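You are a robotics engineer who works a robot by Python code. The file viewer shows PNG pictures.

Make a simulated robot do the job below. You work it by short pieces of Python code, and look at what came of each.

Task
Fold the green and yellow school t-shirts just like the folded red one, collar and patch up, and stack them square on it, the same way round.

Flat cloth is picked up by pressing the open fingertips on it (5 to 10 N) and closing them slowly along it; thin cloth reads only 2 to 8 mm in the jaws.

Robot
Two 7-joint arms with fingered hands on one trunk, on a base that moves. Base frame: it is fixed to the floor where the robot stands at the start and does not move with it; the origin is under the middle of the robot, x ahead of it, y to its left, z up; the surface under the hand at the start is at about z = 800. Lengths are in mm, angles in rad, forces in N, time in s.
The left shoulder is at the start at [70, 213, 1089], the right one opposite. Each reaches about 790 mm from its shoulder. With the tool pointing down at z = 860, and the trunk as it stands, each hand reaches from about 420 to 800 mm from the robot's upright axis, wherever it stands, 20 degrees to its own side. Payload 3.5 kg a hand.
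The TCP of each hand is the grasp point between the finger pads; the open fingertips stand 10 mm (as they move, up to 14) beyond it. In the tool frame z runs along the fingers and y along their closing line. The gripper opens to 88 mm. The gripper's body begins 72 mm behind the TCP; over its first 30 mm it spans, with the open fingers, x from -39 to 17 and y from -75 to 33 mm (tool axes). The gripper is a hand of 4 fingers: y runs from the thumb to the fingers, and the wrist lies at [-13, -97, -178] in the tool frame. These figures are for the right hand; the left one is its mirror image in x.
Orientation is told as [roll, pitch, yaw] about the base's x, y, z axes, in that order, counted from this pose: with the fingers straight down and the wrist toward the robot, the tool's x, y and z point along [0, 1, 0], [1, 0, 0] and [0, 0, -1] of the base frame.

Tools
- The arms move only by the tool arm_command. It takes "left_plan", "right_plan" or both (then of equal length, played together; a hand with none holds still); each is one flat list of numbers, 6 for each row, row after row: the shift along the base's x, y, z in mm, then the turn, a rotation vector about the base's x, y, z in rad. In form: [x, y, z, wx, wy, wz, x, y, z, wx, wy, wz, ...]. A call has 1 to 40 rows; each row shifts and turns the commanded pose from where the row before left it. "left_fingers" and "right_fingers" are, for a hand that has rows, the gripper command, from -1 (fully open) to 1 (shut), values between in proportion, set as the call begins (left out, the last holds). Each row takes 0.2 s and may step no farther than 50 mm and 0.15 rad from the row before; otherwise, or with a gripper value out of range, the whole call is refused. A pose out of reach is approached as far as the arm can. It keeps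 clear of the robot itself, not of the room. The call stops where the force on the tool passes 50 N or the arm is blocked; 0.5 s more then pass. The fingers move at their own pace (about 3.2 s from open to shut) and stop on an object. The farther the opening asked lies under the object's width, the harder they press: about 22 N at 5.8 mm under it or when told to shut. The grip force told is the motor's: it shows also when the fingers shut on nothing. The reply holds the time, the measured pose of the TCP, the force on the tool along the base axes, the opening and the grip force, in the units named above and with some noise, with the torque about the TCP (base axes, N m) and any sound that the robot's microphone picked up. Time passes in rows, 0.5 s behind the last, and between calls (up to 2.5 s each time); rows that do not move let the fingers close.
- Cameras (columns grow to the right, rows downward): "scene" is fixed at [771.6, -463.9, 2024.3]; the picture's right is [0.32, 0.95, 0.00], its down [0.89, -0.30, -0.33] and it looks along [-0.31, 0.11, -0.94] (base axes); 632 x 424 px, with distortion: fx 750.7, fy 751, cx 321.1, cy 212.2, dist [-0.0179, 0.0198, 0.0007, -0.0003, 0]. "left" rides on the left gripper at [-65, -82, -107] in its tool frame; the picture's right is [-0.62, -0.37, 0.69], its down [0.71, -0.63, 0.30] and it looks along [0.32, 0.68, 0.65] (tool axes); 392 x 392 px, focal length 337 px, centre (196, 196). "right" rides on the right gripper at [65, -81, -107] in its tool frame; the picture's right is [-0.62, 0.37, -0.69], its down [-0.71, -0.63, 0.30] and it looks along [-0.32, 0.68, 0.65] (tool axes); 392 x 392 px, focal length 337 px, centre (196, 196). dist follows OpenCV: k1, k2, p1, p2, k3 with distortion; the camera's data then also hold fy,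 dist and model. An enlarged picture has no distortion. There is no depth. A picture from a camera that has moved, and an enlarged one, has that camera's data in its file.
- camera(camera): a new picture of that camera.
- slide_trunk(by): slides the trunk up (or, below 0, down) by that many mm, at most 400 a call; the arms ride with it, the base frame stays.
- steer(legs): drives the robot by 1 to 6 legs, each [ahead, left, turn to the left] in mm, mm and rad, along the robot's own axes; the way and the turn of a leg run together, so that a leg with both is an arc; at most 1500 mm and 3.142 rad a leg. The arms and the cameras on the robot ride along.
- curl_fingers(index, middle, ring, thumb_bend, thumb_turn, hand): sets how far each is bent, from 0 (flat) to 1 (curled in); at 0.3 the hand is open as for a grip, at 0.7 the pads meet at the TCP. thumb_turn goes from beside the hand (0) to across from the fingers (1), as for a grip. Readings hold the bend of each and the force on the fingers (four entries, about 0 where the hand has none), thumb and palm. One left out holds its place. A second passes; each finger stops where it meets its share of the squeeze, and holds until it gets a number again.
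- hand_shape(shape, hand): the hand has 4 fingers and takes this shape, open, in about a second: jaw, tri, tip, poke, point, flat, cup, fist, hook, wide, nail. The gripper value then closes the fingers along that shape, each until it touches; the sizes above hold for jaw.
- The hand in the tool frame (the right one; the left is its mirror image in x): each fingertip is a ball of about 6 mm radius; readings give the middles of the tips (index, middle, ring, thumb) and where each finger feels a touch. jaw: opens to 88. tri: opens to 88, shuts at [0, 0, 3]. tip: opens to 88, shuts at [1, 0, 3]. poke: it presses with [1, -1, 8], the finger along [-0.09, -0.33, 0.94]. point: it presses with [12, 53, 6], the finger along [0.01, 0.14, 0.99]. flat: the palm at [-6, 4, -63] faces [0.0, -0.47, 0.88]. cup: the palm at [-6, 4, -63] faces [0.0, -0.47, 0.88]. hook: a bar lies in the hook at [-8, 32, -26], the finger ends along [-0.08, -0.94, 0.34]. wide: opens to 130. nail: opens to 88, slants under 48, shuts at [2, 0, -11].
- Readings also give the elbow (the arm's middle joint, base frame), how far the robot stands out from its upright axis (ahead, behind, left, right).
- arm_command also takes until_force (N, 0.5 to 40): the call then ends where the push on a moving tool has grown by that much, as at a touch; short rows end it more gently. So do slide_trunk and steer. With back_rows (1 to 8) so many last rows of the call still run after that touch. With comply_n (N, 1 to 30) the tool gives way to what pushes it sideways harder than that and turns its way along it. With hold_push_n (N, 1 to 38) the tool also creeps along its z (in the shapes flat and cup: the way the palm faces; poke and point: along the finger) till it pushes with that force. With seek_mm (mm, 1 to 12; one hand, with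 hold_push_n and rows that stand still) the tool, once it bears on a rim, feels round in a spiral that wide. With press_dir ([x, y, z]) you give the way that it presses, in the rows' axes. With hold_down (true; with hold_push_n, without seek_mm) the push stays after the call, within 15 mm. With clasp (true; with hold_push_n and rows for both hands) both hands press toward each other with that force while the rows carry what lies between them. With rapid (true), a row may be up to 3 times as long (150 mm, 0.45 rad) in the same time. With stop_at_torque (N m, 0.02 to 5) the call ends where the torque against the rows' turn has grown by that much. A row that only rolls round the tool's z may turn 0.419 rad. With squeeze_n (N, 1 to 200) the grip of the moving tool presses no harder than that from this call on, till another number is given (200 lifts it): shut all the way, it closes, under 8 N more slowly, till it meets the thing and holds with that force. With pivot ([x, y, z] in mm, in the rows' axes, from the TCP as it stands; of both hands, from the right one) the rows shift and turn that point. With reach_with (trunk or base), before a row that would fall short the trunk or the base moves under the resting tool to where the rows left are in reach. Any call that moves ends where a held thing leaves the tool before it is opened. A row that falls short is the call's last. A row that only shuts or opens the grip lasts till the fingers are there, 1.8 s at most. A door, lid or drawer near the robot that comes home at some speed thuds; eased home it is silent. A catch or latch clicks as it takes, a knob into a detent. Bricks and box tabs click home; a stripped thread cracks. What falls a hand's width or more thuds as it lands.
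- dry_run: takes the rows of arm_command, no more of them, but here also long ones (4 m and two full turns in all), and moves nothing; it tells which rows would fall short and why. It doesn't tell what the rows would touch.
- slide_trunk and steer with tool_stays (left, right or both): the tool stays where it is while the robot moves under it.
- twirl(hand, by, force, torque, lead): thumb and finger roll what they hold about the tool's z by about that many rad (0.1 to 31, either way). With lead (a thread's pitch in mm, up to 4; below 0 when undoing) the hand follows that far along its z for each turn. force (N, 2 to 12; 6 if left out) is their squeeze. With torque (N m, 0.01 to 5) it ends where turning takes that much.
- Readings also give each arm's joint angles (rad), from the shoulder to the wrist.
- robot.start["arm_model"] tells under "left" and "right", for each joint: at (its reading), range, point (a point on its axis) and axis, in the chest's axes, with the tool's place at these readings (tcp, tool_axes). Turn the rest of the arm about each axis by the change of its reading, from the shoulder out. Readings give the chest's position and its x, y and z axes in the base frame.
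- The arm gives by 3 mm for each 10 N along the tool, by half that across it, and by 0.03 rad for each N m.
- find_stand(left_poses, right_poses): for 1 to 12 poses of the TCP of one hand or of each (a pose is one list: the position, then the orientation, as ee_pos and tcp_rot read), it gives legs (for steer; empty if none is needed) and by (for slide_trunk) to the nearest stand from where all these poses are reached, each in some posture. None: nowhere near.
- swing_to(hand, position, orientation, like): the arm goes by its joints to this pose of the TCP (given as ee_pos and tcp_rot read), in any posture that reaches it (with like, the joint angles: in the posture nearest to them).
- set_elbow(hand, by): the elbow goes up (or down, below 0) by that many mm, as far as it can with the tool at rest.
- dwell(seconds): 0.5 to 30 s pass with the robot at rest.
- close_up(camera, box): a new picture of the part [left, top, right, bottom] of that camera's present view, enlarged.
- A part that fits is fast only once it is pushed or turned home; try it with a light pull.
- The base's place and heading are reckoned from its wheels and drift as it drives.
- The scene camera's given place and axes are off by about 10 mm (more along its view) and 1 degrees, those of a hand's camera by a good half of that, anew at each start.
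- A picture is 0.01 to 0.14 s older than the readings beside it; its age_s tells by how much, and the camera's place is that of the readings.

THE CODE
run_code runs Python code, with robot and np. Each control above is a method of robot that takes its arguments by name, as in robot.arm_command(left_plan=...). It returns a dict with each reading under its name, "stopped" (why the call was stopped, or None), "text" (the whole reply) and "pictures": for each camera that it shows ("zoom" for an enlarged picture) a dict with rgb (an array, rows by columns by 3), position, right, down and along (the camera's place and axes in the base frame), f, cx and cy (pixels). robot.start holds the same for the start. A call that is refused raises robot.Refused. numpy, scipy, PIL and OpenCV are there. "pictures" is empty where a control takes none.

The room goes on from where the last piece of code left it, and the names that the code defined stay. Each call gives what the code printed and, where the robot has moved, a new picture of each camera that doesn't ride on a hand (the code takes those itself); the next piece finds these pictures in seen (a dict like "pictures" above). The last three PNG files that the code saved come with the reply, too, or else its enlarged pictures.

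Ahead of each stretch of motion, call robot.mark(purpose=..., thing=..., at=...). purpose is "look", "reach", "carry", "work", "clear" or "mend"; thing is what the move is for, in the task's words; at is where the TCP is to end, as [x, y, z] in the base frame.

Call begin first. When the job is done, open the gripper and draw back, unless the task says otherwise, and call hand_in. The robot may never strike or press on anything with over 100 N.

Request:
begin()

```text
The code runs in /workdir/runs/start0.
t: 0.0
left_ee_pos: [463.5, -70.7, 1124.1]
left_tcp_rot: [0.003, -0.005, -0.004]
left_wrist_force: [0.0, 0.0, 0.0]
left_ft_torque: [0.0, 0.0, 0.0]
left_finger_gap: 87.6
left_grasp_force: 0.0
left_shape: jaw
left_bend: [0.3, 0.3, 0.3, 0.3, 0.97]
left_finger forces: [0.1, 0.0, 0.0, 0.0, 0.0, 0.1]
left_fingertips: [[-4.3, 49.3, 1.8], [8.9, 49.7, 3.1], [22.9, 49.6, -0.5], [0.5, -50.4, 1.0]]
left_joint angles: [2.658, -0.119, 1.204, 1.445, 1.204, -0.48, -0.002]
left_elbow: [213.9, 151.1, 1340.9]
right_ee_pos: [308.8, -410.4, 1054.1]
right_tcp_rot: [-0.004, -0.003, 0.002]
right_wrist_force: [0.0, 0.0, 0.0]
right_ft_torque: [0.0, 0.0, 0.0]
right_finger_gap: 87.6
right_grasp_force: 0.1
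right_shape: jaw
right_bend: [0.3, 0.3, 0.3, 0.3, 0.97]
right_finger forces: [0.0, 0.1, 0.0, 0.0, 0.0, 0.0]
right_fingertips: [[4.8, 48.2, 2.1], [-9.4, 49.4, 2.9], [-23.1, 49.8, 0.0], [0.2, -49.8, 1.3]]
right_joint angles: [2.735, -0.134, -1.564, 2.286, -1.264, -0.415, -0.649]
right_elbow: [188.1, -202.1, 1360.9]
trunk travel left (down, up): [-652.0, 188.0]
robot x, y, heading: [2.6, -0.6, 0.002]
stands out: [530.0, 260.0, 270.0, 480.0]
chest position: [2.3, -1.5, 1089.1]
chest axes: [[1.0, 0.0, -0.0021], [0.0, 1.0, 0.0013], [0.0021, -0.0013, 1.0]]
at 0 s; pictures: scene
```

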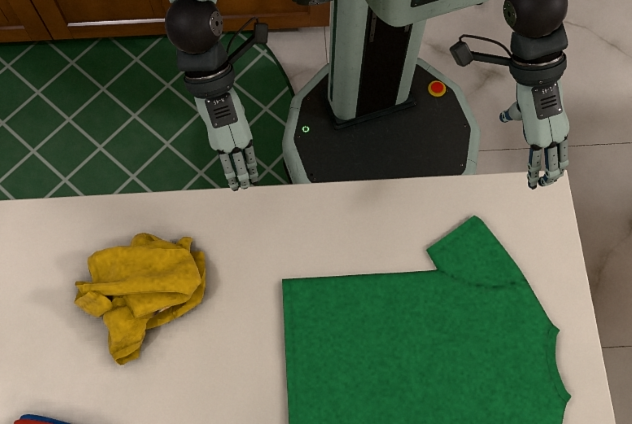

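```python
from PIL import Image
import json
print(robot.start.keys())
print(robot.start['arm_model'])
def save(p,name,scale=1):
    im=Image.fromarray(p['rgb'])
    if scale!=1: im=im.resize((int(im.width*scale),int(im.height*scale)),Image.LANCZOS)
    im.save(name)
S0=robot.camera(camera='scene')['pictures']['scene']
L0=robot.camera(camera='left')['pictures']['left']
R0=robot.camera(camera='right')['pictures']['right']
for p in (S0,L0,R0): print({k:v for k,v in p.items() if k!='rgb'})
save(S0,'s.png',2);save(L0,'l.png',2);save(R0,'r.png',2)
```

```text
dict_keys(['stopped', 'text', 't', 'left_ee_pos', 'left_tcp_rot', 'left_wrist_force', 'left_ft_torque', 'left_finger_gap', 'left_grasp_force', 'left_shape', 'left_bend', 'left_finger forces', 'left_fingertips', 'left_joint angles', 'left_elbow', 'right_ee_pos', 'right_tcp_rot', 'right_wrist_force', 'right_ft_torque', 'right_finger_gap', 'right_grasp_force', 'right_shape', 'right_bend', 'right_finger forces', 'right_fingertips', 'right_joint angles', 'right_elbow', 'trunk travel left (down, up)', 'robot x, y, heading', 'stands out', 'chest position', 'chest axes', 'pictures', 'arm_model'])
{'left': {'at': [2.65761, -0.11938, 1.20375, 1.44443, 1.20428, -0.47927, -0.00209], 'range': [[-1.15192, 2.96706], [-0.40143, 2.56563], [-2.56563, 2.56563], [0.03491, 2.51327], [-1.46608, 1.46608], [-2.00713, 2.00713], [-3.00197, 3.00197]], 'point': [[67.7, 146.8, 0.1], [67.7, 214.3, 0.0], [108.4, 203.9, 77.9], [211.2, 152.7, 252.1], [294.8, -54.4, 244.9], [360.3, -54.6, 214.3], [393.8, -54.7, 170.7]], 'axis': [[0.0, -1.0, 0.0013], [-0.8861, 0.0006, 0.4634], [-0.4601, 0.1179, -0.88], [0.8469, 0.3558, -0.3952], [0.4229, -0.0002, 0.9062], [-0.0025, -1.0, 0.001], [-0.609, 0.0023, 0.7931]], 'slides': [False, False, False, False, False, False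, False], 'tcp': [458.8, -67.5, 37.4], 'tool_axes': [[0.0042, 1.0, 0.0003], [0.9999, -0.0042, 0.0091], [0.0091, 0.0003, -1.0]]}, 'right': {'at': [2.73406, -0.13387, -1.56312, 2.28568, -1.26397, -0.41609, -0.64909], 'range': [[-1.15192, 2.96706], [-0.40143, 2.56563], [-2.56563, 2.56563], [0.03491, 2.51327], [-1.46608, 1.46608], [-2.00713, 2.00713], [-3.00197, 3.00197]], 'point': [[67.7, -144.0, 0.5], [67.7, -211.5, 0.6], [102.3, -199.5, 81.2], [184.7, -200.4, 272.8], [147.6, -401.6, 182.9], [206.3, -419.4, 144.6], [239.7, -419.6, 101.0]], 'axis': [[0.0, -1.0, 0.0013], [0.919, -0.0005, -0.3944], [0.3908, 0.1347, 0.9105], [0.9185, 0.007, -0.3953], [-0.3343, 0.5478, -0.7669], [-0.4787, -0.7996, -0.3625], [0.6075, -0.0035, -0.7943]], 'slides': [False, False, False, False, False, False, False], 'tcp': [304.4, -407.6, -32.6], 'tool_axes': [[-0.0018, 1.0, -0.0059], [1.0, 0.0019, 0.0071], [0.0071, -0.0058, -1.0]]}}
{'position': array([ 771.6, -463.9, 2024.3]), 'right': array([0.3201, 0.9474, 0.    ]), 'down': array([ 0.8949, -0.3023, -0.3283]), 'along': array([-0.3111,  0.1051, -0.9446]), 'f': 750.7, 'cx': 321.1, 'cy': 212.2, 'fy': 751.0, 'dist': array([-0.0179,  0.0198,  0.0007, -0.0003,  0.    ]), 'model': 'radial', 'age_s': 0.132}
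{'position': array([ 381.5, -135.3, 1229.9]), 'right': array([-0.3677, -0.6169, -0.6959]), 'down': array([-0.6264,  0.7174, -0.3049]), 'along': array([ 0.6872,  0.3238, -0.6503]), 'f': 336.6, 'cx': 196.0, 'cy': 196.0, 'age_s': 0.118}
{'position': array([ 226. , -346.6, 1160.2]), 'right': array([ 0.3685, -0.6167,  0.6956]), 'down': array([-0.6277, -0.7171, -0.3032]), 'along': array([ 0.6858, -0.3248, -0.6513]), 'f': 336.6, 'cx': 196.0, 'cy': 196.0, 'age_s': 0.121}
at 0 s; pictures: s.png, l.png, r.png
```

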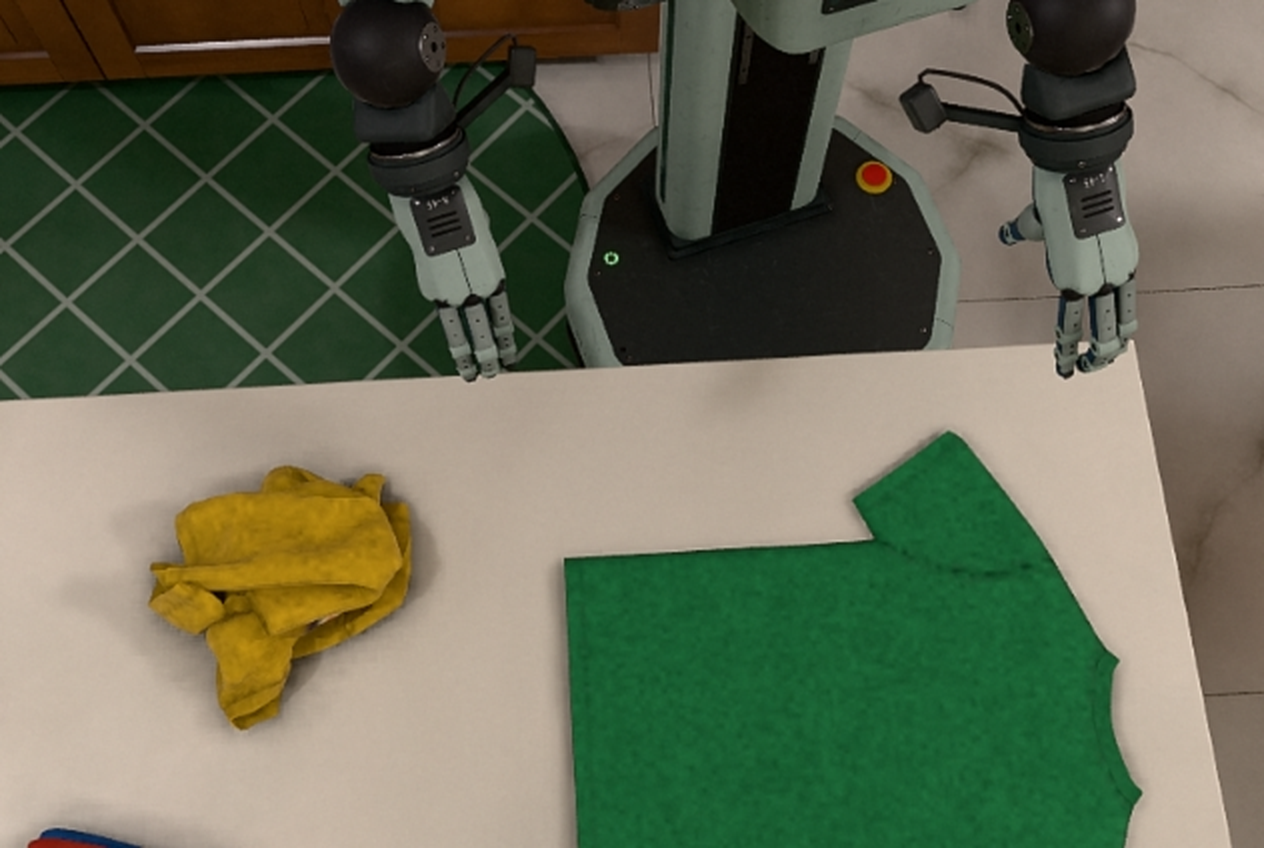

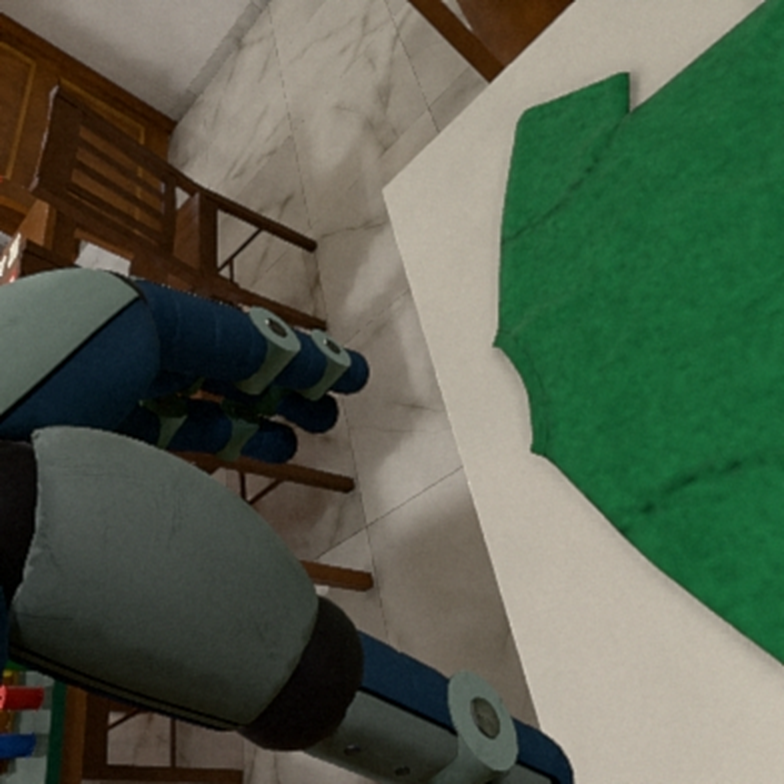

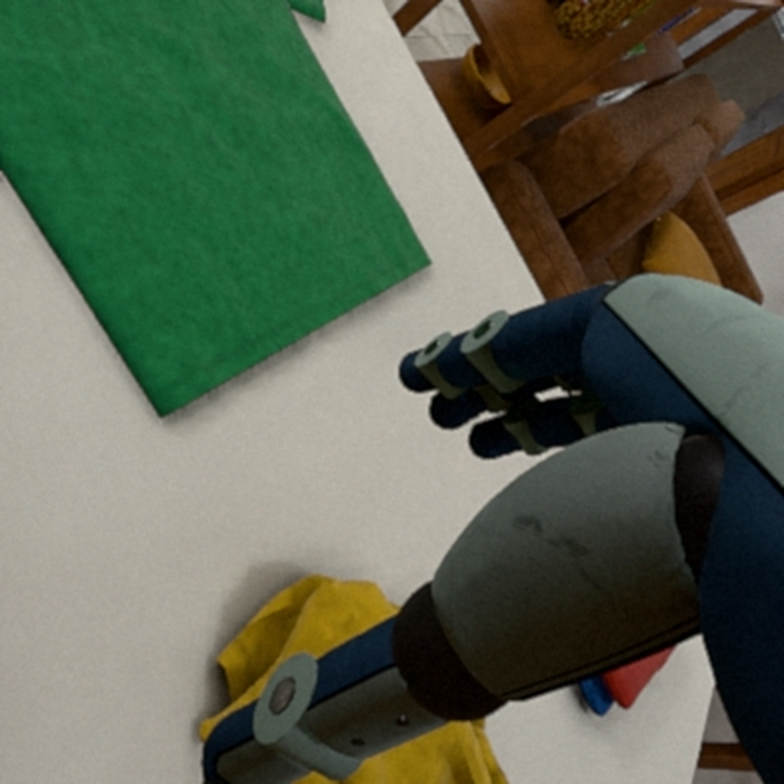

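```python
import cv2
from scipy.spatial.transform import Rotation as Rot
def ray(p,u,v):
    fy=p.get('fy',p['f'])
    if p.get('dist') is not None:
        K=np.array([[p['f'],0,p['cx']],[0,fy,p['cy']],[0,0,1]])
        x,y=cv2.undistortPoints(np.array([[[u,v]]],float),K,np.array(p['dist'],float))[0,0]
    else: x=(u-p['cx'])/p['f'];y=(v-p['cy'])/fy
    return np.array(p['along'])+x*np.array(p['right'])+y*np.array(p['down'])
def hit(p,u,v,z=800):
    d=ray(p,u,v);o=np.array(p['position']);return o+d*(z-o[2])/d[2]
def proj(p,P):
    P=np.asarray(P,float);d=P-np.array(p['position'])
    z=d@np.array(p['along']);zz=np.where(z>1,z,np.nan)
    x=d@np.array(p['right'])/zz;y=d@np.array(p['down'])/zz
    if p.get('dist') is not None:
        k1,k2,p1,p2,k3=p['dist'];r2=x*x+y*y;s=1+k1*r2+k2*r2*r2+k3*r2**3
        x,y=x*s+2*p1*x*y+p2*(r2+2*x*x),y*s+p1*(r2+2*y*y)+2*p2*x*y
    return np.stack([x*p['f']+p['cx'],y*p.get('fy',p['f'])+p['cy']],-1)
for nm,uv in dict(corner=(568,172),e1=(0,201),e2=(284,184.5),side=(614,423),hemN=(283,279.5),pitN=(436.5,270),slN1=(427,249),slN2=(475,215.5),neckN=(559.5,330),neckF=(571,397),yel=(140,290),red=(22,416)).items():
    print(nm,hit(S0,*uv).round(0))
for nm,uv in dict(corner=(192,95),neckN=(267,227),neckF=(248,172),slF2=(261,55),slF1=(314,36),pitF=(315,56)).items():
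    print('L',nm,hit(L0,*uv).round(0))
for nm,uv in dict(hemN=(81,208),hemF=(215,131.5),slF1=(163,11),edge=(192,0),edge2=(272,150),red=(312,354),edge3=(355,345)).items():
    print('R',nm,hit(R0,*uv).round(0))
```

```text
corner [437. 109. 800.]
e1 [ 170. -850.  800.]
e2 [ 299. -373.  800.]
side [849.  -2. 800.]
hemN [ 461. -426.  800.]
pitN [ 528. -177.  800.]
slN1 [ 489. -178.  800.]
slN2 [459. -78. 800.]
neckN [687. -23. 800.]
neckF [791. -50. 800.]
yel [ 402. -658.  800.]
red [ 540. -885.  800.]
L corner [1068.  -45.  800.]
L neckN [669.   0. 800.]
L neckF [776. -32. 800.]
L slF2 [ 956. -198.  800.]
L slF1 [ 873. -269.  800.]
L pitF [ 838. -243.  800.]
R hemN [ 441. -403.  800.]
R hemF [ 764. -491.  800.]
R slF1 [ 874. -262.  800.]
R edge [1007. -272.  800.]
R edge2 [ 906. -638.  800.]
R red [ 563. -915.  800.]
R edge3 [  685. -1083.   800.]
at 0 s; pictures: none, as the robot has not moved
```

```python
z1=robot.close_up(camera='scene',box=[50,215,230,375])['pictures']['zoom'];save(z1,'a.png')
z2=robot.close_up(camera='scene',box=[400,200,632,424])['pictures']['zoom'];save(z2,'b.png')
z3=robot.close_up(camera='scene',box=[0,360,100,424])['pictures']['zoom'];save(z3,'c.png')
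print(z1['rgb'].shape,{k:v for k,v in z1.items() if k!='rgb'})
```

```text
(421, 632, 3) {'position': array([ 771.6, -463.9, 2024.3]), 'right': array([0.3201, 0.9474, 0.    ]), 'down': array([ 0.8949, -0.3023, -0.3283]), 'along': array([-0.3111,  0.1051, -0.9446]), 'f': 1974.4, 'cx': 793.0, 'cy': -7.4, 'age_s': 0.132}
at 0 s; pictures: a.png, b.png, c.png
```

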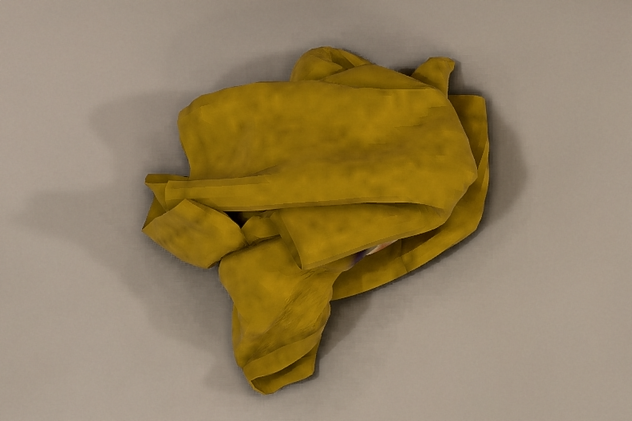

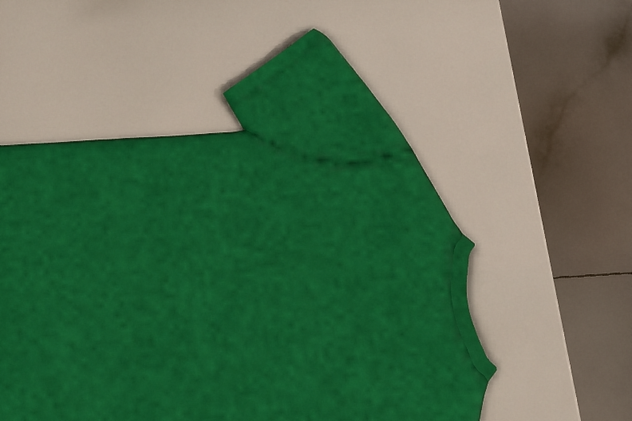

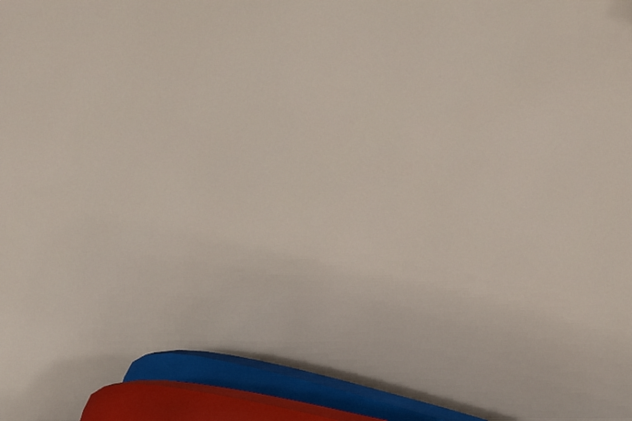

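```python
R00=np.array([[0,1,0],[1,0,0],[0,0,-1.]]).T
def Rtool(rpy): return Rot.from_euler('xyz',rpy).as_matrix()@R00
def rpy_of(R): return Rot.from_matrix(R@R00.T).as_euler('xyz')
ST=dict(robot.start)
def upd(r):
    for k,v in r.items():
        if k not in('pictures','text'): ST[k]=v
    return r
def pose(h): return np.array(ST[h+'_ee_pos'],float),Rtool(ST[h+'_tcp_rot'])
def rows_from(h,poses):
    p,R=pose(h);out=[]
    for q,Q in poses:
        out+=list(np.array(q)-p)+list(Rot.from_matrix(Q@R.T).as_rotvec());p,R=np.array(q,float),Q
    return [float(x) for x in out]
def interp(p0,R0_,p1,R1,n,ease=True):
    rv=Rot.from_matrix(R1@R0_.T).as_rotvec();o=[]
    for i in range(1,n+1):
        s=i/n
        if ease: s=0.5*s+0.5*(3*s*s-2*s**3)
        o.append((p0+(np.array(p1)-p0)*s,Rot.from_rotvec(rv*s).as_matrix()@R0_))
    return o
def nrows(p0,R0_,p1,R1,step=40,ang=0.12):
    return max(1,int(np.ceil(1.25*max(np.linalg.norm(np.array(p1)-p0)/step,Rot.from_matrix(R1@R0_.T).magnitude()/ang))))
def brief(r):
    print('t',r.get('t'),'stopped',r.get('stopped'),'base',r.get('robot x, y, heading'),'chest',r.get('chest position'))
    for h in('left','right'):
        print(' ',h,r[h+'_ee_pos'],r[h+'_tcp_rot'],'F',r[h+'_wrist_force'],'gap',r[h+'_finger_gap'],'g',r[h+'_grasp_force'],'elb',r[h+'_elbow'])
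CAM={'left':(np.array([-65,-82,-107.]),np.array([[-0.62,-0.37,0.69],[0.71,-0.63,0.30],[0.32,0.68,0.65]])),
     'right':(np.array([65,-81,-107.]),np.array([[-0.62,0.37,-0.69],[-0.71,-0.63,0.30],[-0.32,0.68,0.65]]))}
def simcam(h,p,R):
    o,A=CAM[h];return dict(position=p+R@o,right=R@A[0],down=R@A[1],along=R@A[2],f=336.6,cx=196,cy=196)
tp=np.array([430,-720,1130.]);tR=Rtool([0,0.1,-0.65])
c=simcam('right',tp,tR);print(c['position'])
for P in [(540,-885,830),(760,-950,830),(620,-700,830),(840,-780,830),(400,-660,820)]: print(P,proj(c,P).round())
pl=rows_from('right',interp(*pose('right'),tp,tR,nrows(*pose('right'),tp,tR)))
print(robot.dry_run(right_plan=pl)['text'])
```

```text
[ 413.68038095 -625.94405799 1244.55195243]
(540, -885, 830) [144. 210.]
(760, -950, 830) [177.  96.]
(620, -700, 830) [ 13. 124.]
(840, -780, 830) [89. 12.]
(400, -660, 820) [-66. 321.]
right hand would fall short: row 11 (row 11: the arm is stretched; short by 5.0 mm and 0.017 rad; the last pose is in reach with the trunk moved by 50.0 mm; with reach_with the robot looks for a place from which the rows are in reach)
right fingertips at the last pose, as now bent (base frame): [[471.0, -744.0, 1124.0], [463.0, -756.0, 1123.0], [455.0, -767.0, 1126.0], [389.0, -689.0, 1135.0]]
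at 0 s; pictures: scene
```

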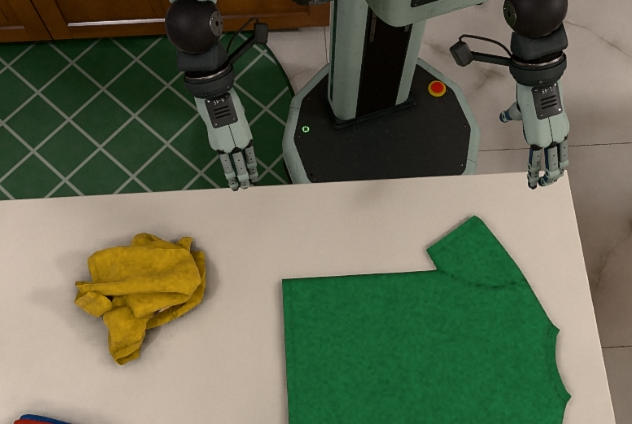

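```python
tp=np.array([420,-700,1090.]);tR=Rtool([0,0.1,-0.85])
c=simcam('right',tp,tR);print(c['position'])
for P in [(540,-885,830),(760,-950,830),(620,-700,830),(840,-780,830),(400,-660,820)]: print(P,proj(c,P).round())
pl=rows_from('right',interp(*pose('right'),tp,tR,nrows(*pose('right'),tp,tR)))
d=robot.dry_run(right_plan=pl);print(d['text']);print(d.keys())
if 'short' not in d['text']:
    robot.mark(purpose='look',thing='folded red t-shirt',at=list(tp))
    r=upd(robot.arm_command(right_plan=pl));brief(r)
    R1=robot.camera(camera='right')['pictures']['right'];save(R1,'r.png',2)
```

```text
[ 422.69171787 -604.57670699 1204.55195243]
(540, -885, 830) [155. 173.]
(760, -950, 830) [167.  46.]
(620, -700, 830) [ 4. 99.]
(840, -780, 830) [ 56. -41.]
(400, -660, 820) [-28. 317.]
every row is in reach
right fingertips at the last pose, as now bent (base frame): [[455.0, -732.0, 1084.0], [445.0, -742.0, 1083.0], [435.0, -751.0, 1086.0], [386.0, -661.0, 1095.0]]
dict_keys(['stopped', 'text', 'every row is in reach', 'right fingertips at the last pose, as now bent (base frame)', 'pictures'])
t 2.5 stopped None base [2.6, -0.6, 0.002] chest [2.7, -3.4, 1089.3]
  left [463.3, -71.0, 1124.1] [0.003, -0.004, -0.005] F [-0.3, 0.2, -0.1] gap 87.6 g 0.1 elb [213.9, 153.0, 1342.0]
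  right [419.7, -701.3, 1089.0] [0.002, 0.103, -0.848] F [0.0, -0.3, 0.3] gap 87.6 g 0.0 elb [205.8, -411.2, 1263.9]
at 2 s; pictures: scene, r.png
```

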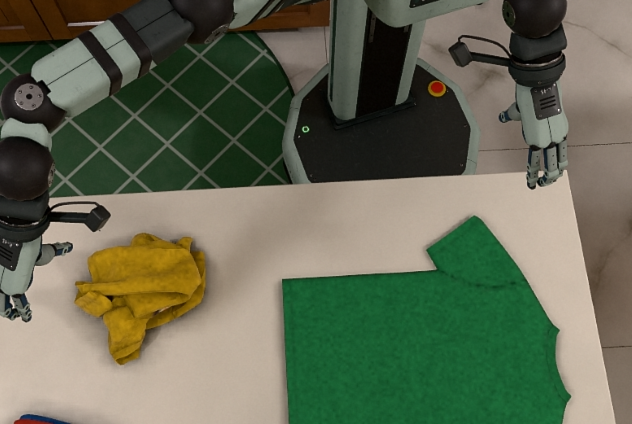

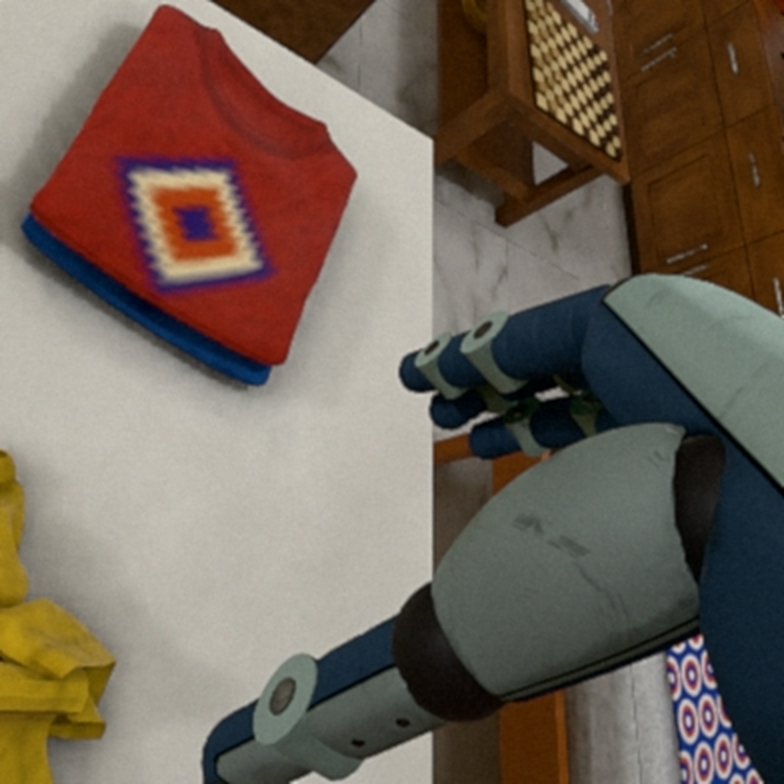

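```python
Z1=robot.close_up(camera='right',box=[0,0,200,200])['pictures']['zoom'];save(Z1,'a.png',2)
S1=robot.camera(camera='scene')['pictures']['scene']
Z1s=robot.close_up(camera='scene',box=[0,190,150,340])['pictures']['zoom'];save(Z1s,'b.png',1.5)
print(Z1['rgb'].shape)
TH=-np.radians(15.6)
def T(P):
    P=np.asarray(P,float);c,s=np.cos(TH),np.sin(TH)
    o=P.copy();o[...,0]=c*P[...,0]+s*P[...,1];o[...,1]=-s*P[...,0]+c*P[...,1];return o
def B(P):
    P=np.asarray(P,float);c,s=np.cos(TH),np.sin(TH)
    o=P.copy();o[...,0]=c*P[...,0]-s*P[...,1];o[...,1]=s*P[...,0]+c*P[...,1];return o
def ortho(p,z=800,X=(350,1100),Y=(-1150,280),res=1.0,grid=50):
    # picture: up = +X' (away from the robot), left = +Y'
    xs=np.arange(X[1],X[0],-res);ys=np.arange(Y[1],Y[0],-res)
    G=np.stack(np.meshgrid(xs,ys,indexing='ij')+[np.full((len(xs),len(ys)),float(z))] if isinstance(np.meshgrid(xs,ys),list) else list(np.meshgrid(xs,ys,indexing='ij'))+[np.full((len(xs),len(ys)),float(z))],-1)
    uv=np.nan_to_num(proj(p,B(G)),nan=-1).astype(np.float32)
    im=cv2.remap(p['rgb'],uv[...,0],uv[...,1],cv2.INTER_CUBIC)
    if grid: im=drawgrid(im,X,Y,res,grid)
    return im
def drawgrid(im,X,Y,res,grid):
    im=im.copy();ov=im.copy()
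    for x in range(int(np.ceil(X[0]/grid))*grid,int(X[1]),grid):
        r=int(round((X[1]-x)/res));cv2.line(ov,(0,r),(im.shape[1],r),(255,255,255),1)
    for y in range(int(np.ceil(Y[0]/grid))*grid,int(Y[1]),grid):
        c=int(round((Y[1]-y)/res));cv2.line(ov,(c,0),(c,im.shape[0]),(255,255,255),1)
    im=cv2.addWeighted(im,0.75,ov,0.25,0)
    for x in range(int(np.ceil(X[0]/grid))*grid,int(X[1]),grid):
        r=int(round((X[1]-x)/res));cv2.putText(im,str(x),(2,r-2),0,0.4,(0,255,255),1)
    for y in range(int(np.ceil(Y[0]/grid))*grid,int(Y[1]),grid):
        c=int(round((Y[1]-y)/res));cv2.putText(im,str(y),(c+2,12),0,0.4,(0,255,255),1)
    return im
Image.fromarray(ortho(R1,z=830,X=(600,1080),Y=(-950,-450),res=0.5)).save('c.png')
```

```text
(392, 392, 3)
at 2 s; pictures: a.png, b.png, c.png
```

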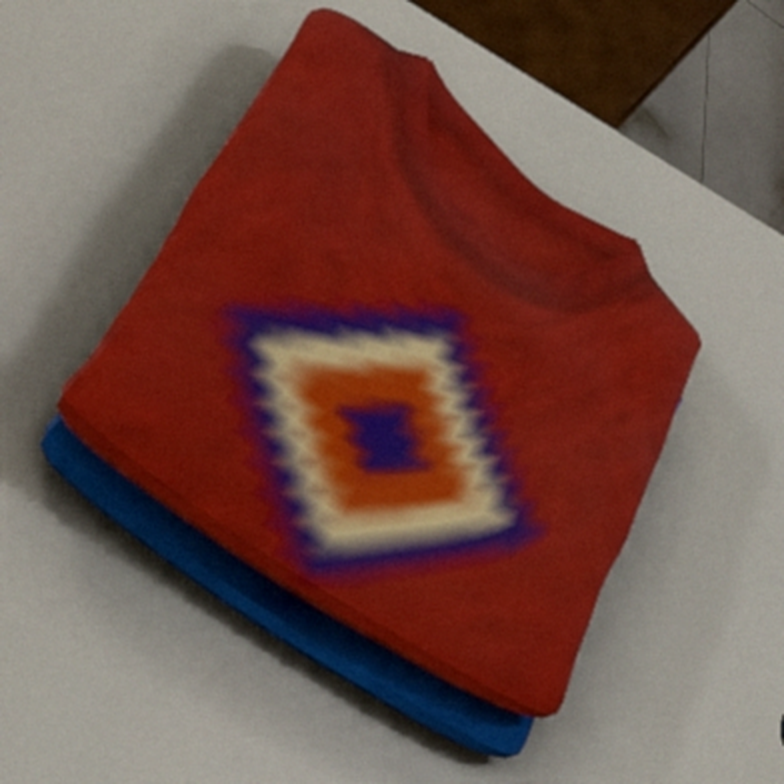

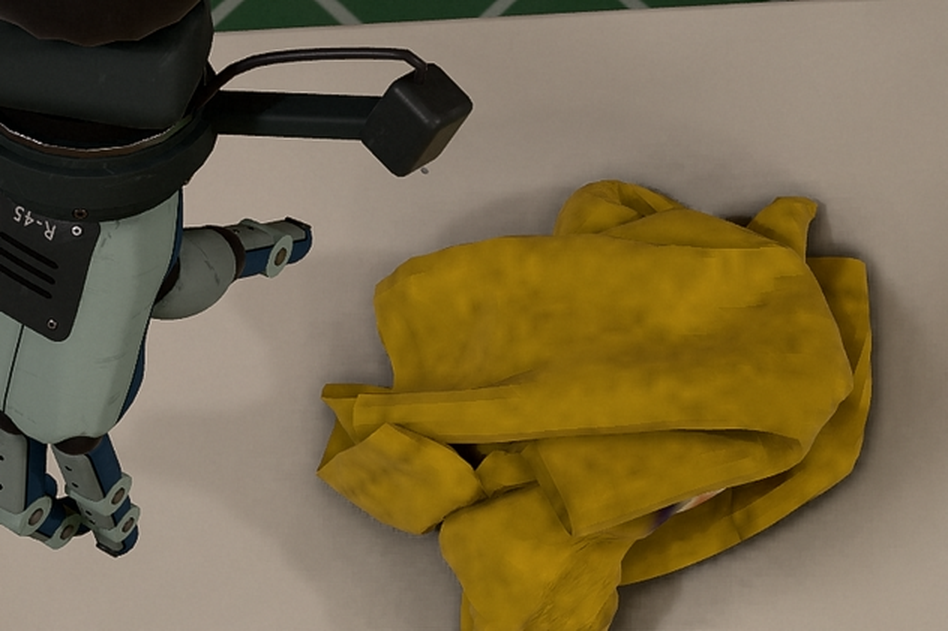

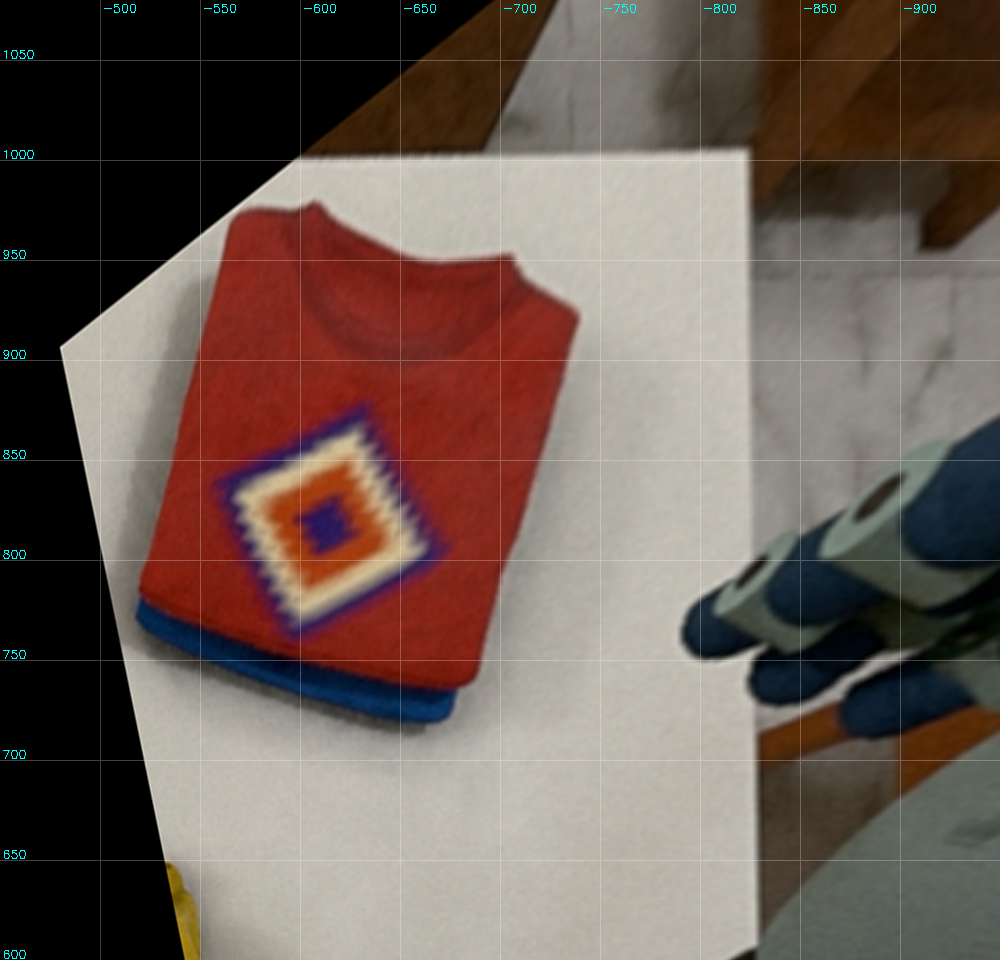

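```python
def rpyT(yaw=0,pitch=0,roll=0):
    # orientation in the table frame: pitch<0 tips the fingers forward
    return Rot.from_euler('z',TH+yaw).as_matrix()@Rot.from_euler('y',pitch).as_matrix()@Rot.from_euler('x',roll).as_matrix()@R00
def P6(PT,R): return [float(x) for x in list(B(PT))+list(rpy_of(R))]
for X in (870,950,1030,1200):
    r=robot.find_stand(left_poses=[P6([X,50,812],rpyT())],right_poses=[P6([X-90,-255,812],rpyT())]);print(X,r['text'])
print(robot.find_stand(left_poses=[P6([490,50,812],rpyT()),P6([800,50,830],rpyT())],right_poses=[P6([560,-255,812],rpyT()),P6([720,-255,812],rpyT())])['text'])
zz=robot.close_up(camera='scene',box=[270,0,500,200])['pictures']['zoom'];save(zz,'a.png',1.5)
save(R0,'b.png',3);save(L0,'c.png',3)
```

```text
870 legs: [[300.0, -150.0, 0.0]]
by: 0.0
950 legs: [[300.0, -150.0, 0.0], [0.0, 0.0, -0.262]]
by: 0.0
1030 legs: [[300.0, -225.0, 0.0], [0.0, 0.0, -0.262]]
by: -100.0
1200 legs: None
by: None
legs: [[225.0, -75.0, 0.0], [0.0, 0.0, -0.262]]
by: 100.0
at 2 s; pictures: scene, a.png, b.png, c.png
```

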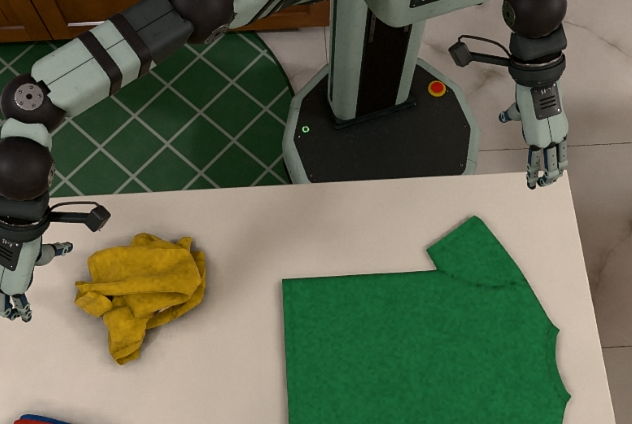

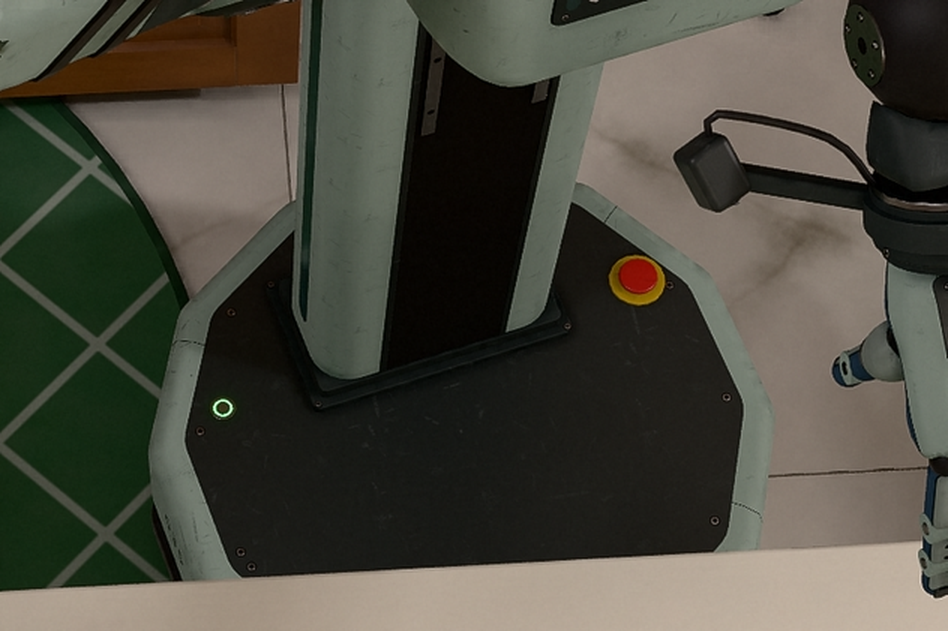

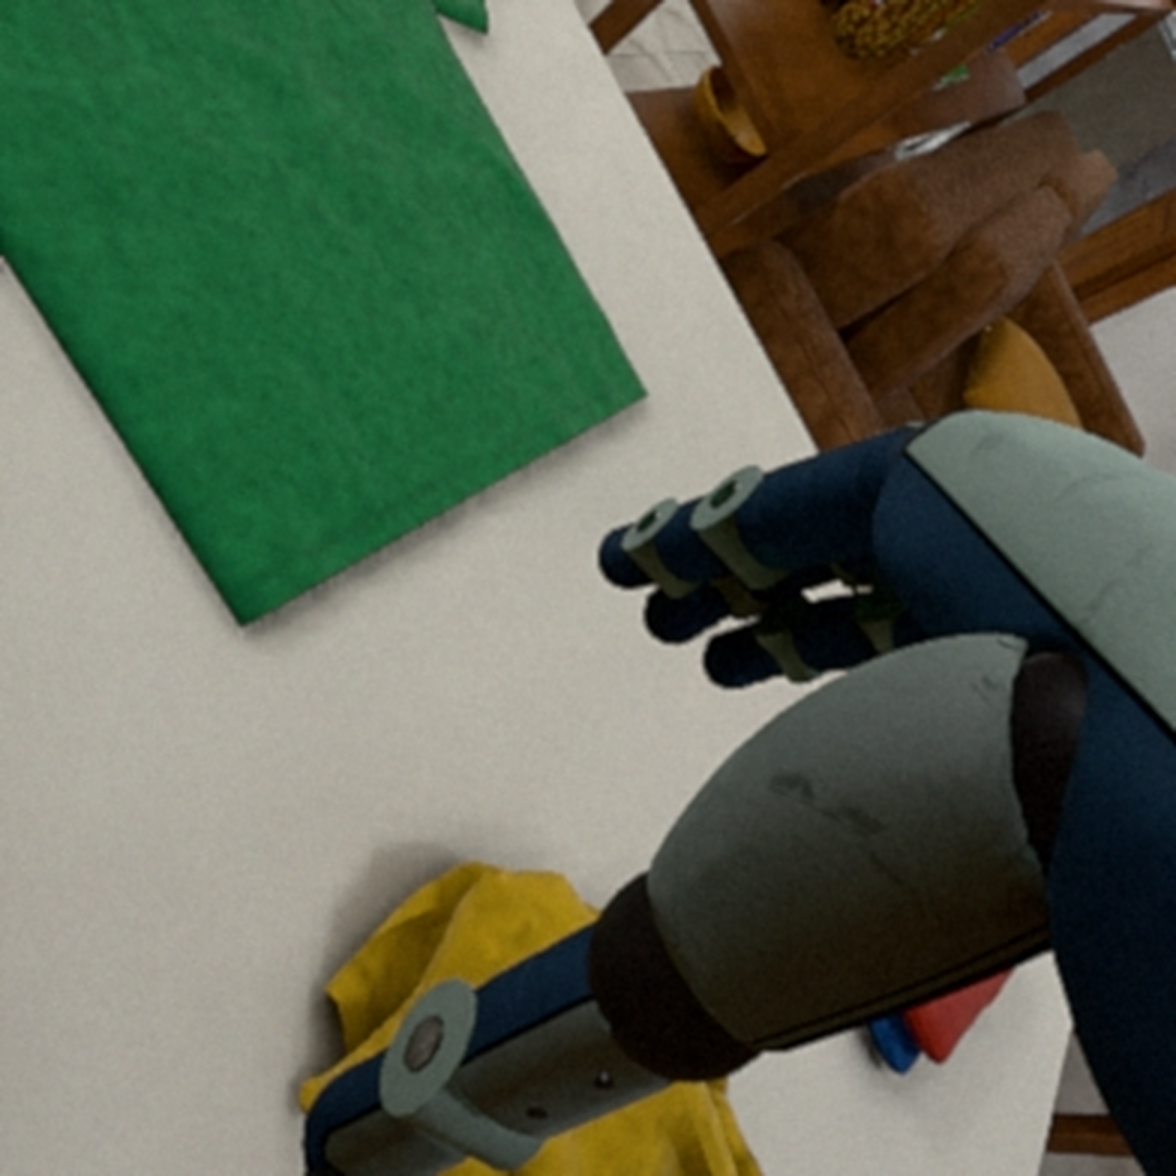

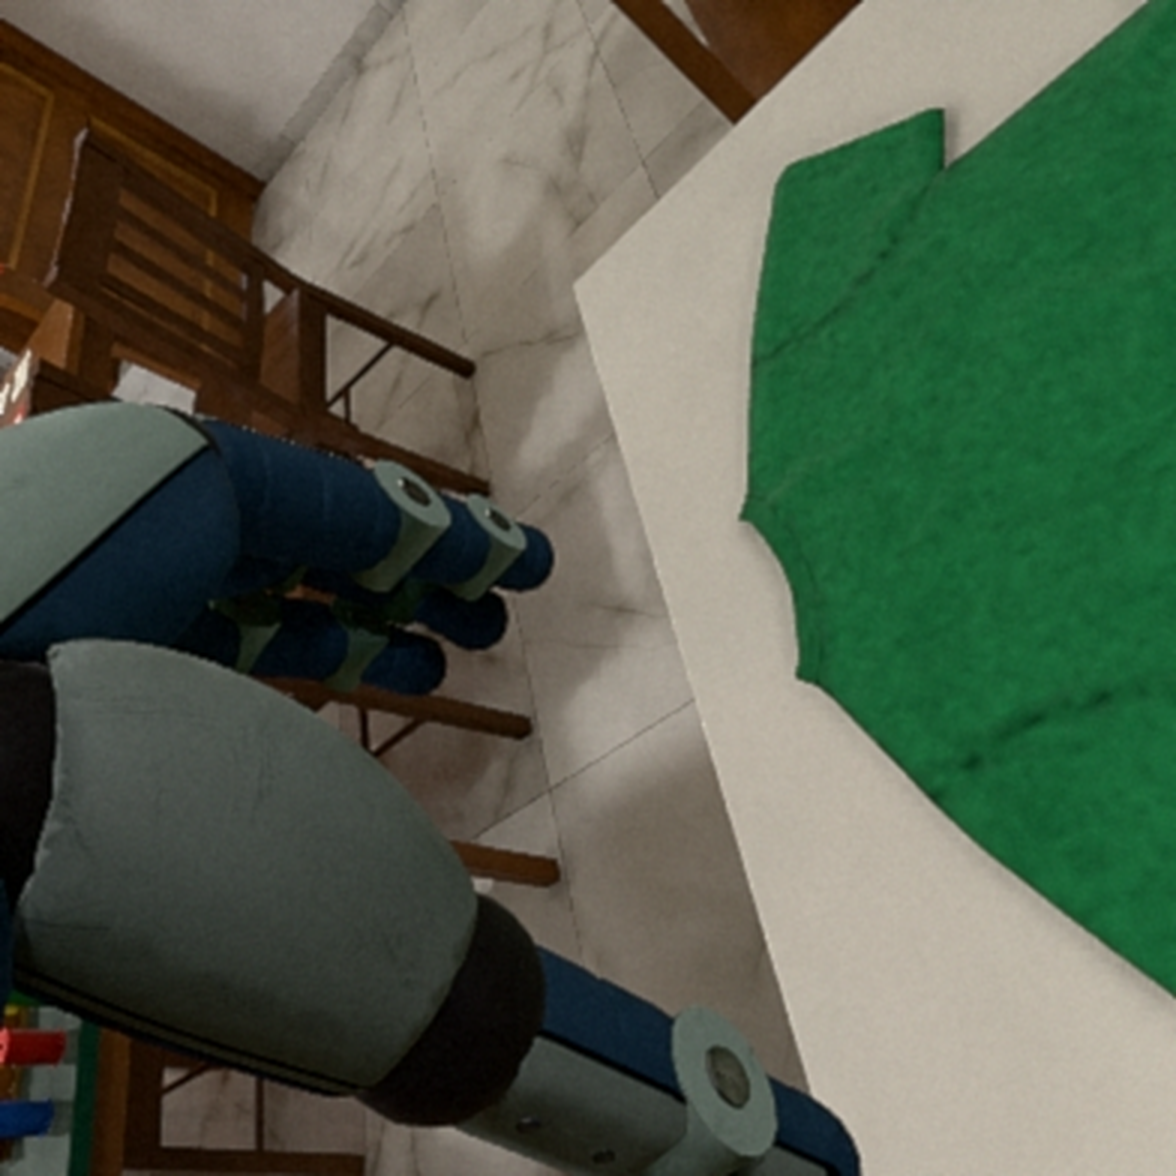

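```python
for Y in (50,-300,-600):
  for X in (1000,1060,1100,1140,1200,1300):
    r=robot.find_stand(left_poses=[P6([X,Y,812],rpyT())])
    lg=r.get('legs')
    print(Y,X,lg,r.get('by'),None if not lg else T([lg[0][0],lg[0][1],0]).round())
r=robot.find_stand(left_poses=[P6([500,1200,812],rpyT())]);print(r['text'])
r=robot.find_stand(right_poses=[P6([500,-1400,812],rpyT())]);print(r['text'])
```

```text
50 1000 [[300.0, -150.0, 0.0], [0.0, 0.0, -0.524]] 0.0 [329. -64.   0.]
50 1060 [[300.0, -300.0, 0.0], [0.0, 0.0, -0.524]] -100.0 [ 370. -208.    0.]
50 1100 [[300.0, -300.0, 0.0], [0.0, 0.0, -0.524]] -100.0 [ 370. -208.    0.]
50 1140 [[750.0, 300.0, 0.0], [0.0, 0.0, -1.571]] 0.0 [642. 491.   0.]
50 1200 [[1050.0, -900.0, 0.0]] 0.0 [1253. -584.    0.]
50 1300 [[1050.0, -900.0, 0.0]] 0.0 [1253. -584.    0.]
-300 1000 [[225.0, -450.0, 0.0], [0.0, 0.0, -0.524]] 0.0 [ 338. -373.    0.]
-300 1060 [[225.0, -525.0, 0.0], [0.0, 0.0, -0.524]] -100.0 [ 358. -445.    0.]
-300 1100 [[225.0, -525.0, 0.0], [0.0, 0.0, -0.524]] -100.0 [ 358. -445.    0.]
-300 1140 [[1050.0, -900.0, 0.0]] 0.0 [1253. -584.    0.]
-300 1200 [[1050.0, -900.0, 0.0]] 100.0 [1253. -584.    0.]
-300 1300 [[1050.0, -900.0, 0.0], [0.0, 0.0, -0.262]] 100.0 [1253. -584.    0.]
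-600 1000 [[150.0, -525.0, 0.0], [0.0, 0.0, -1.047]] -100.0 [ 286. -465.    0.]
-600 1060 [[150.0, -600.0, 0.0], [0.0, 0.0, -1.047]] -100.0 [ 306. -538.    0.]
-600 1100 [[450.0, -1200.0, 0.0]] 0.0 [  756. -1035.     0.]
-600 1140 [[450.0, -1200.0, 0.0]] 0.0 [  756. -1035.     0.]
-600 1200 [[450.0, -1200.0, 0.0]] 0.0 [  756. -1035.     0.]
-600 1300 [[450.0, -1200.0, 0.0], [0.0, 0.0, -0.262]] 0.0 [  756. -1035.     0.]
legs: [[450.0, 450.0, 0.0]]
by: 0.0
legs: [[-75.0, -825.0, 0.0]]
by: 0.0
at 2 s; pictures: scene
```

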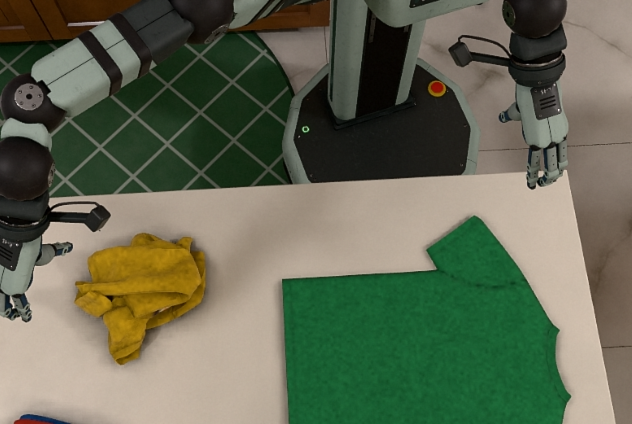

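```python
from scipy.optimize import least_squares
ST0=dict(robot.start)
def toolframe(st,h): return np.array(st[h+'_ee_pos'],float),Rtool(st[h+'_tcp_rot'])
CAL={'scene':np.zeros(6),'left':np.zeros(6),'right':np.zeros(6)}
def corr(p,name,x=None):
    x=CAL[name] if x is None else x
    A=np.array([p['right'],p['down'],p['along']]).T
    q=dict(p);q['position']=np.array(p['position'])+A@x[:3]
    A2=A@Rot.from_rotvec(x[3:]).as_matrix();q['right'],q['down'],q['along']=A2.T;return q
def tips(st,h):
    p,R=toolframe(st,h);return p+np.array(st[h+'_fingertips'])@R.T
def k3(u,v,k=3): return ((u+.5)/k-.5,(v+.5)/k-.5)
zA=robot.close_up(camera='scene',box=[260,255,320,300])['pictures']['zoom']
zB=robot.close_up(camera='scene',box=[500,150,600,200])['pictures']['zoom']
ST1=dict(ST)
def overlay(p,pts,name,scale=2,col=(255,0,255)):
    im=cv2.resize(p['rgb'],None,fx=scale,fy=scale,interpolation=cv2.INTER_CUBIC)
    for P in pts:
        u,v=proj(p,P)
        if np.isfinite(u): cv2.drawMarker(im,(int((u+.5)*scale),int((v+.5)*scale)),col,cv2.MARKER_CROSS,10,1)
    Image.fromarray(im).save(name)
overlay(zB,tips(ST,'left'),'a.png',2)
overlay(Z1s,tips(ST,'right'),'b.png',2)
overlay(R0,tips(ST0,'right'),'c.png',3)
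print(proj(z2,hit(S0,559.5,330)),proj(zA,hit(S0,283,279.5)))
```

```text
[474.37568733 244.20106735] [249.98048541 228.49549247]
at 2 s; pictures: a.png, b.png, c.png
```

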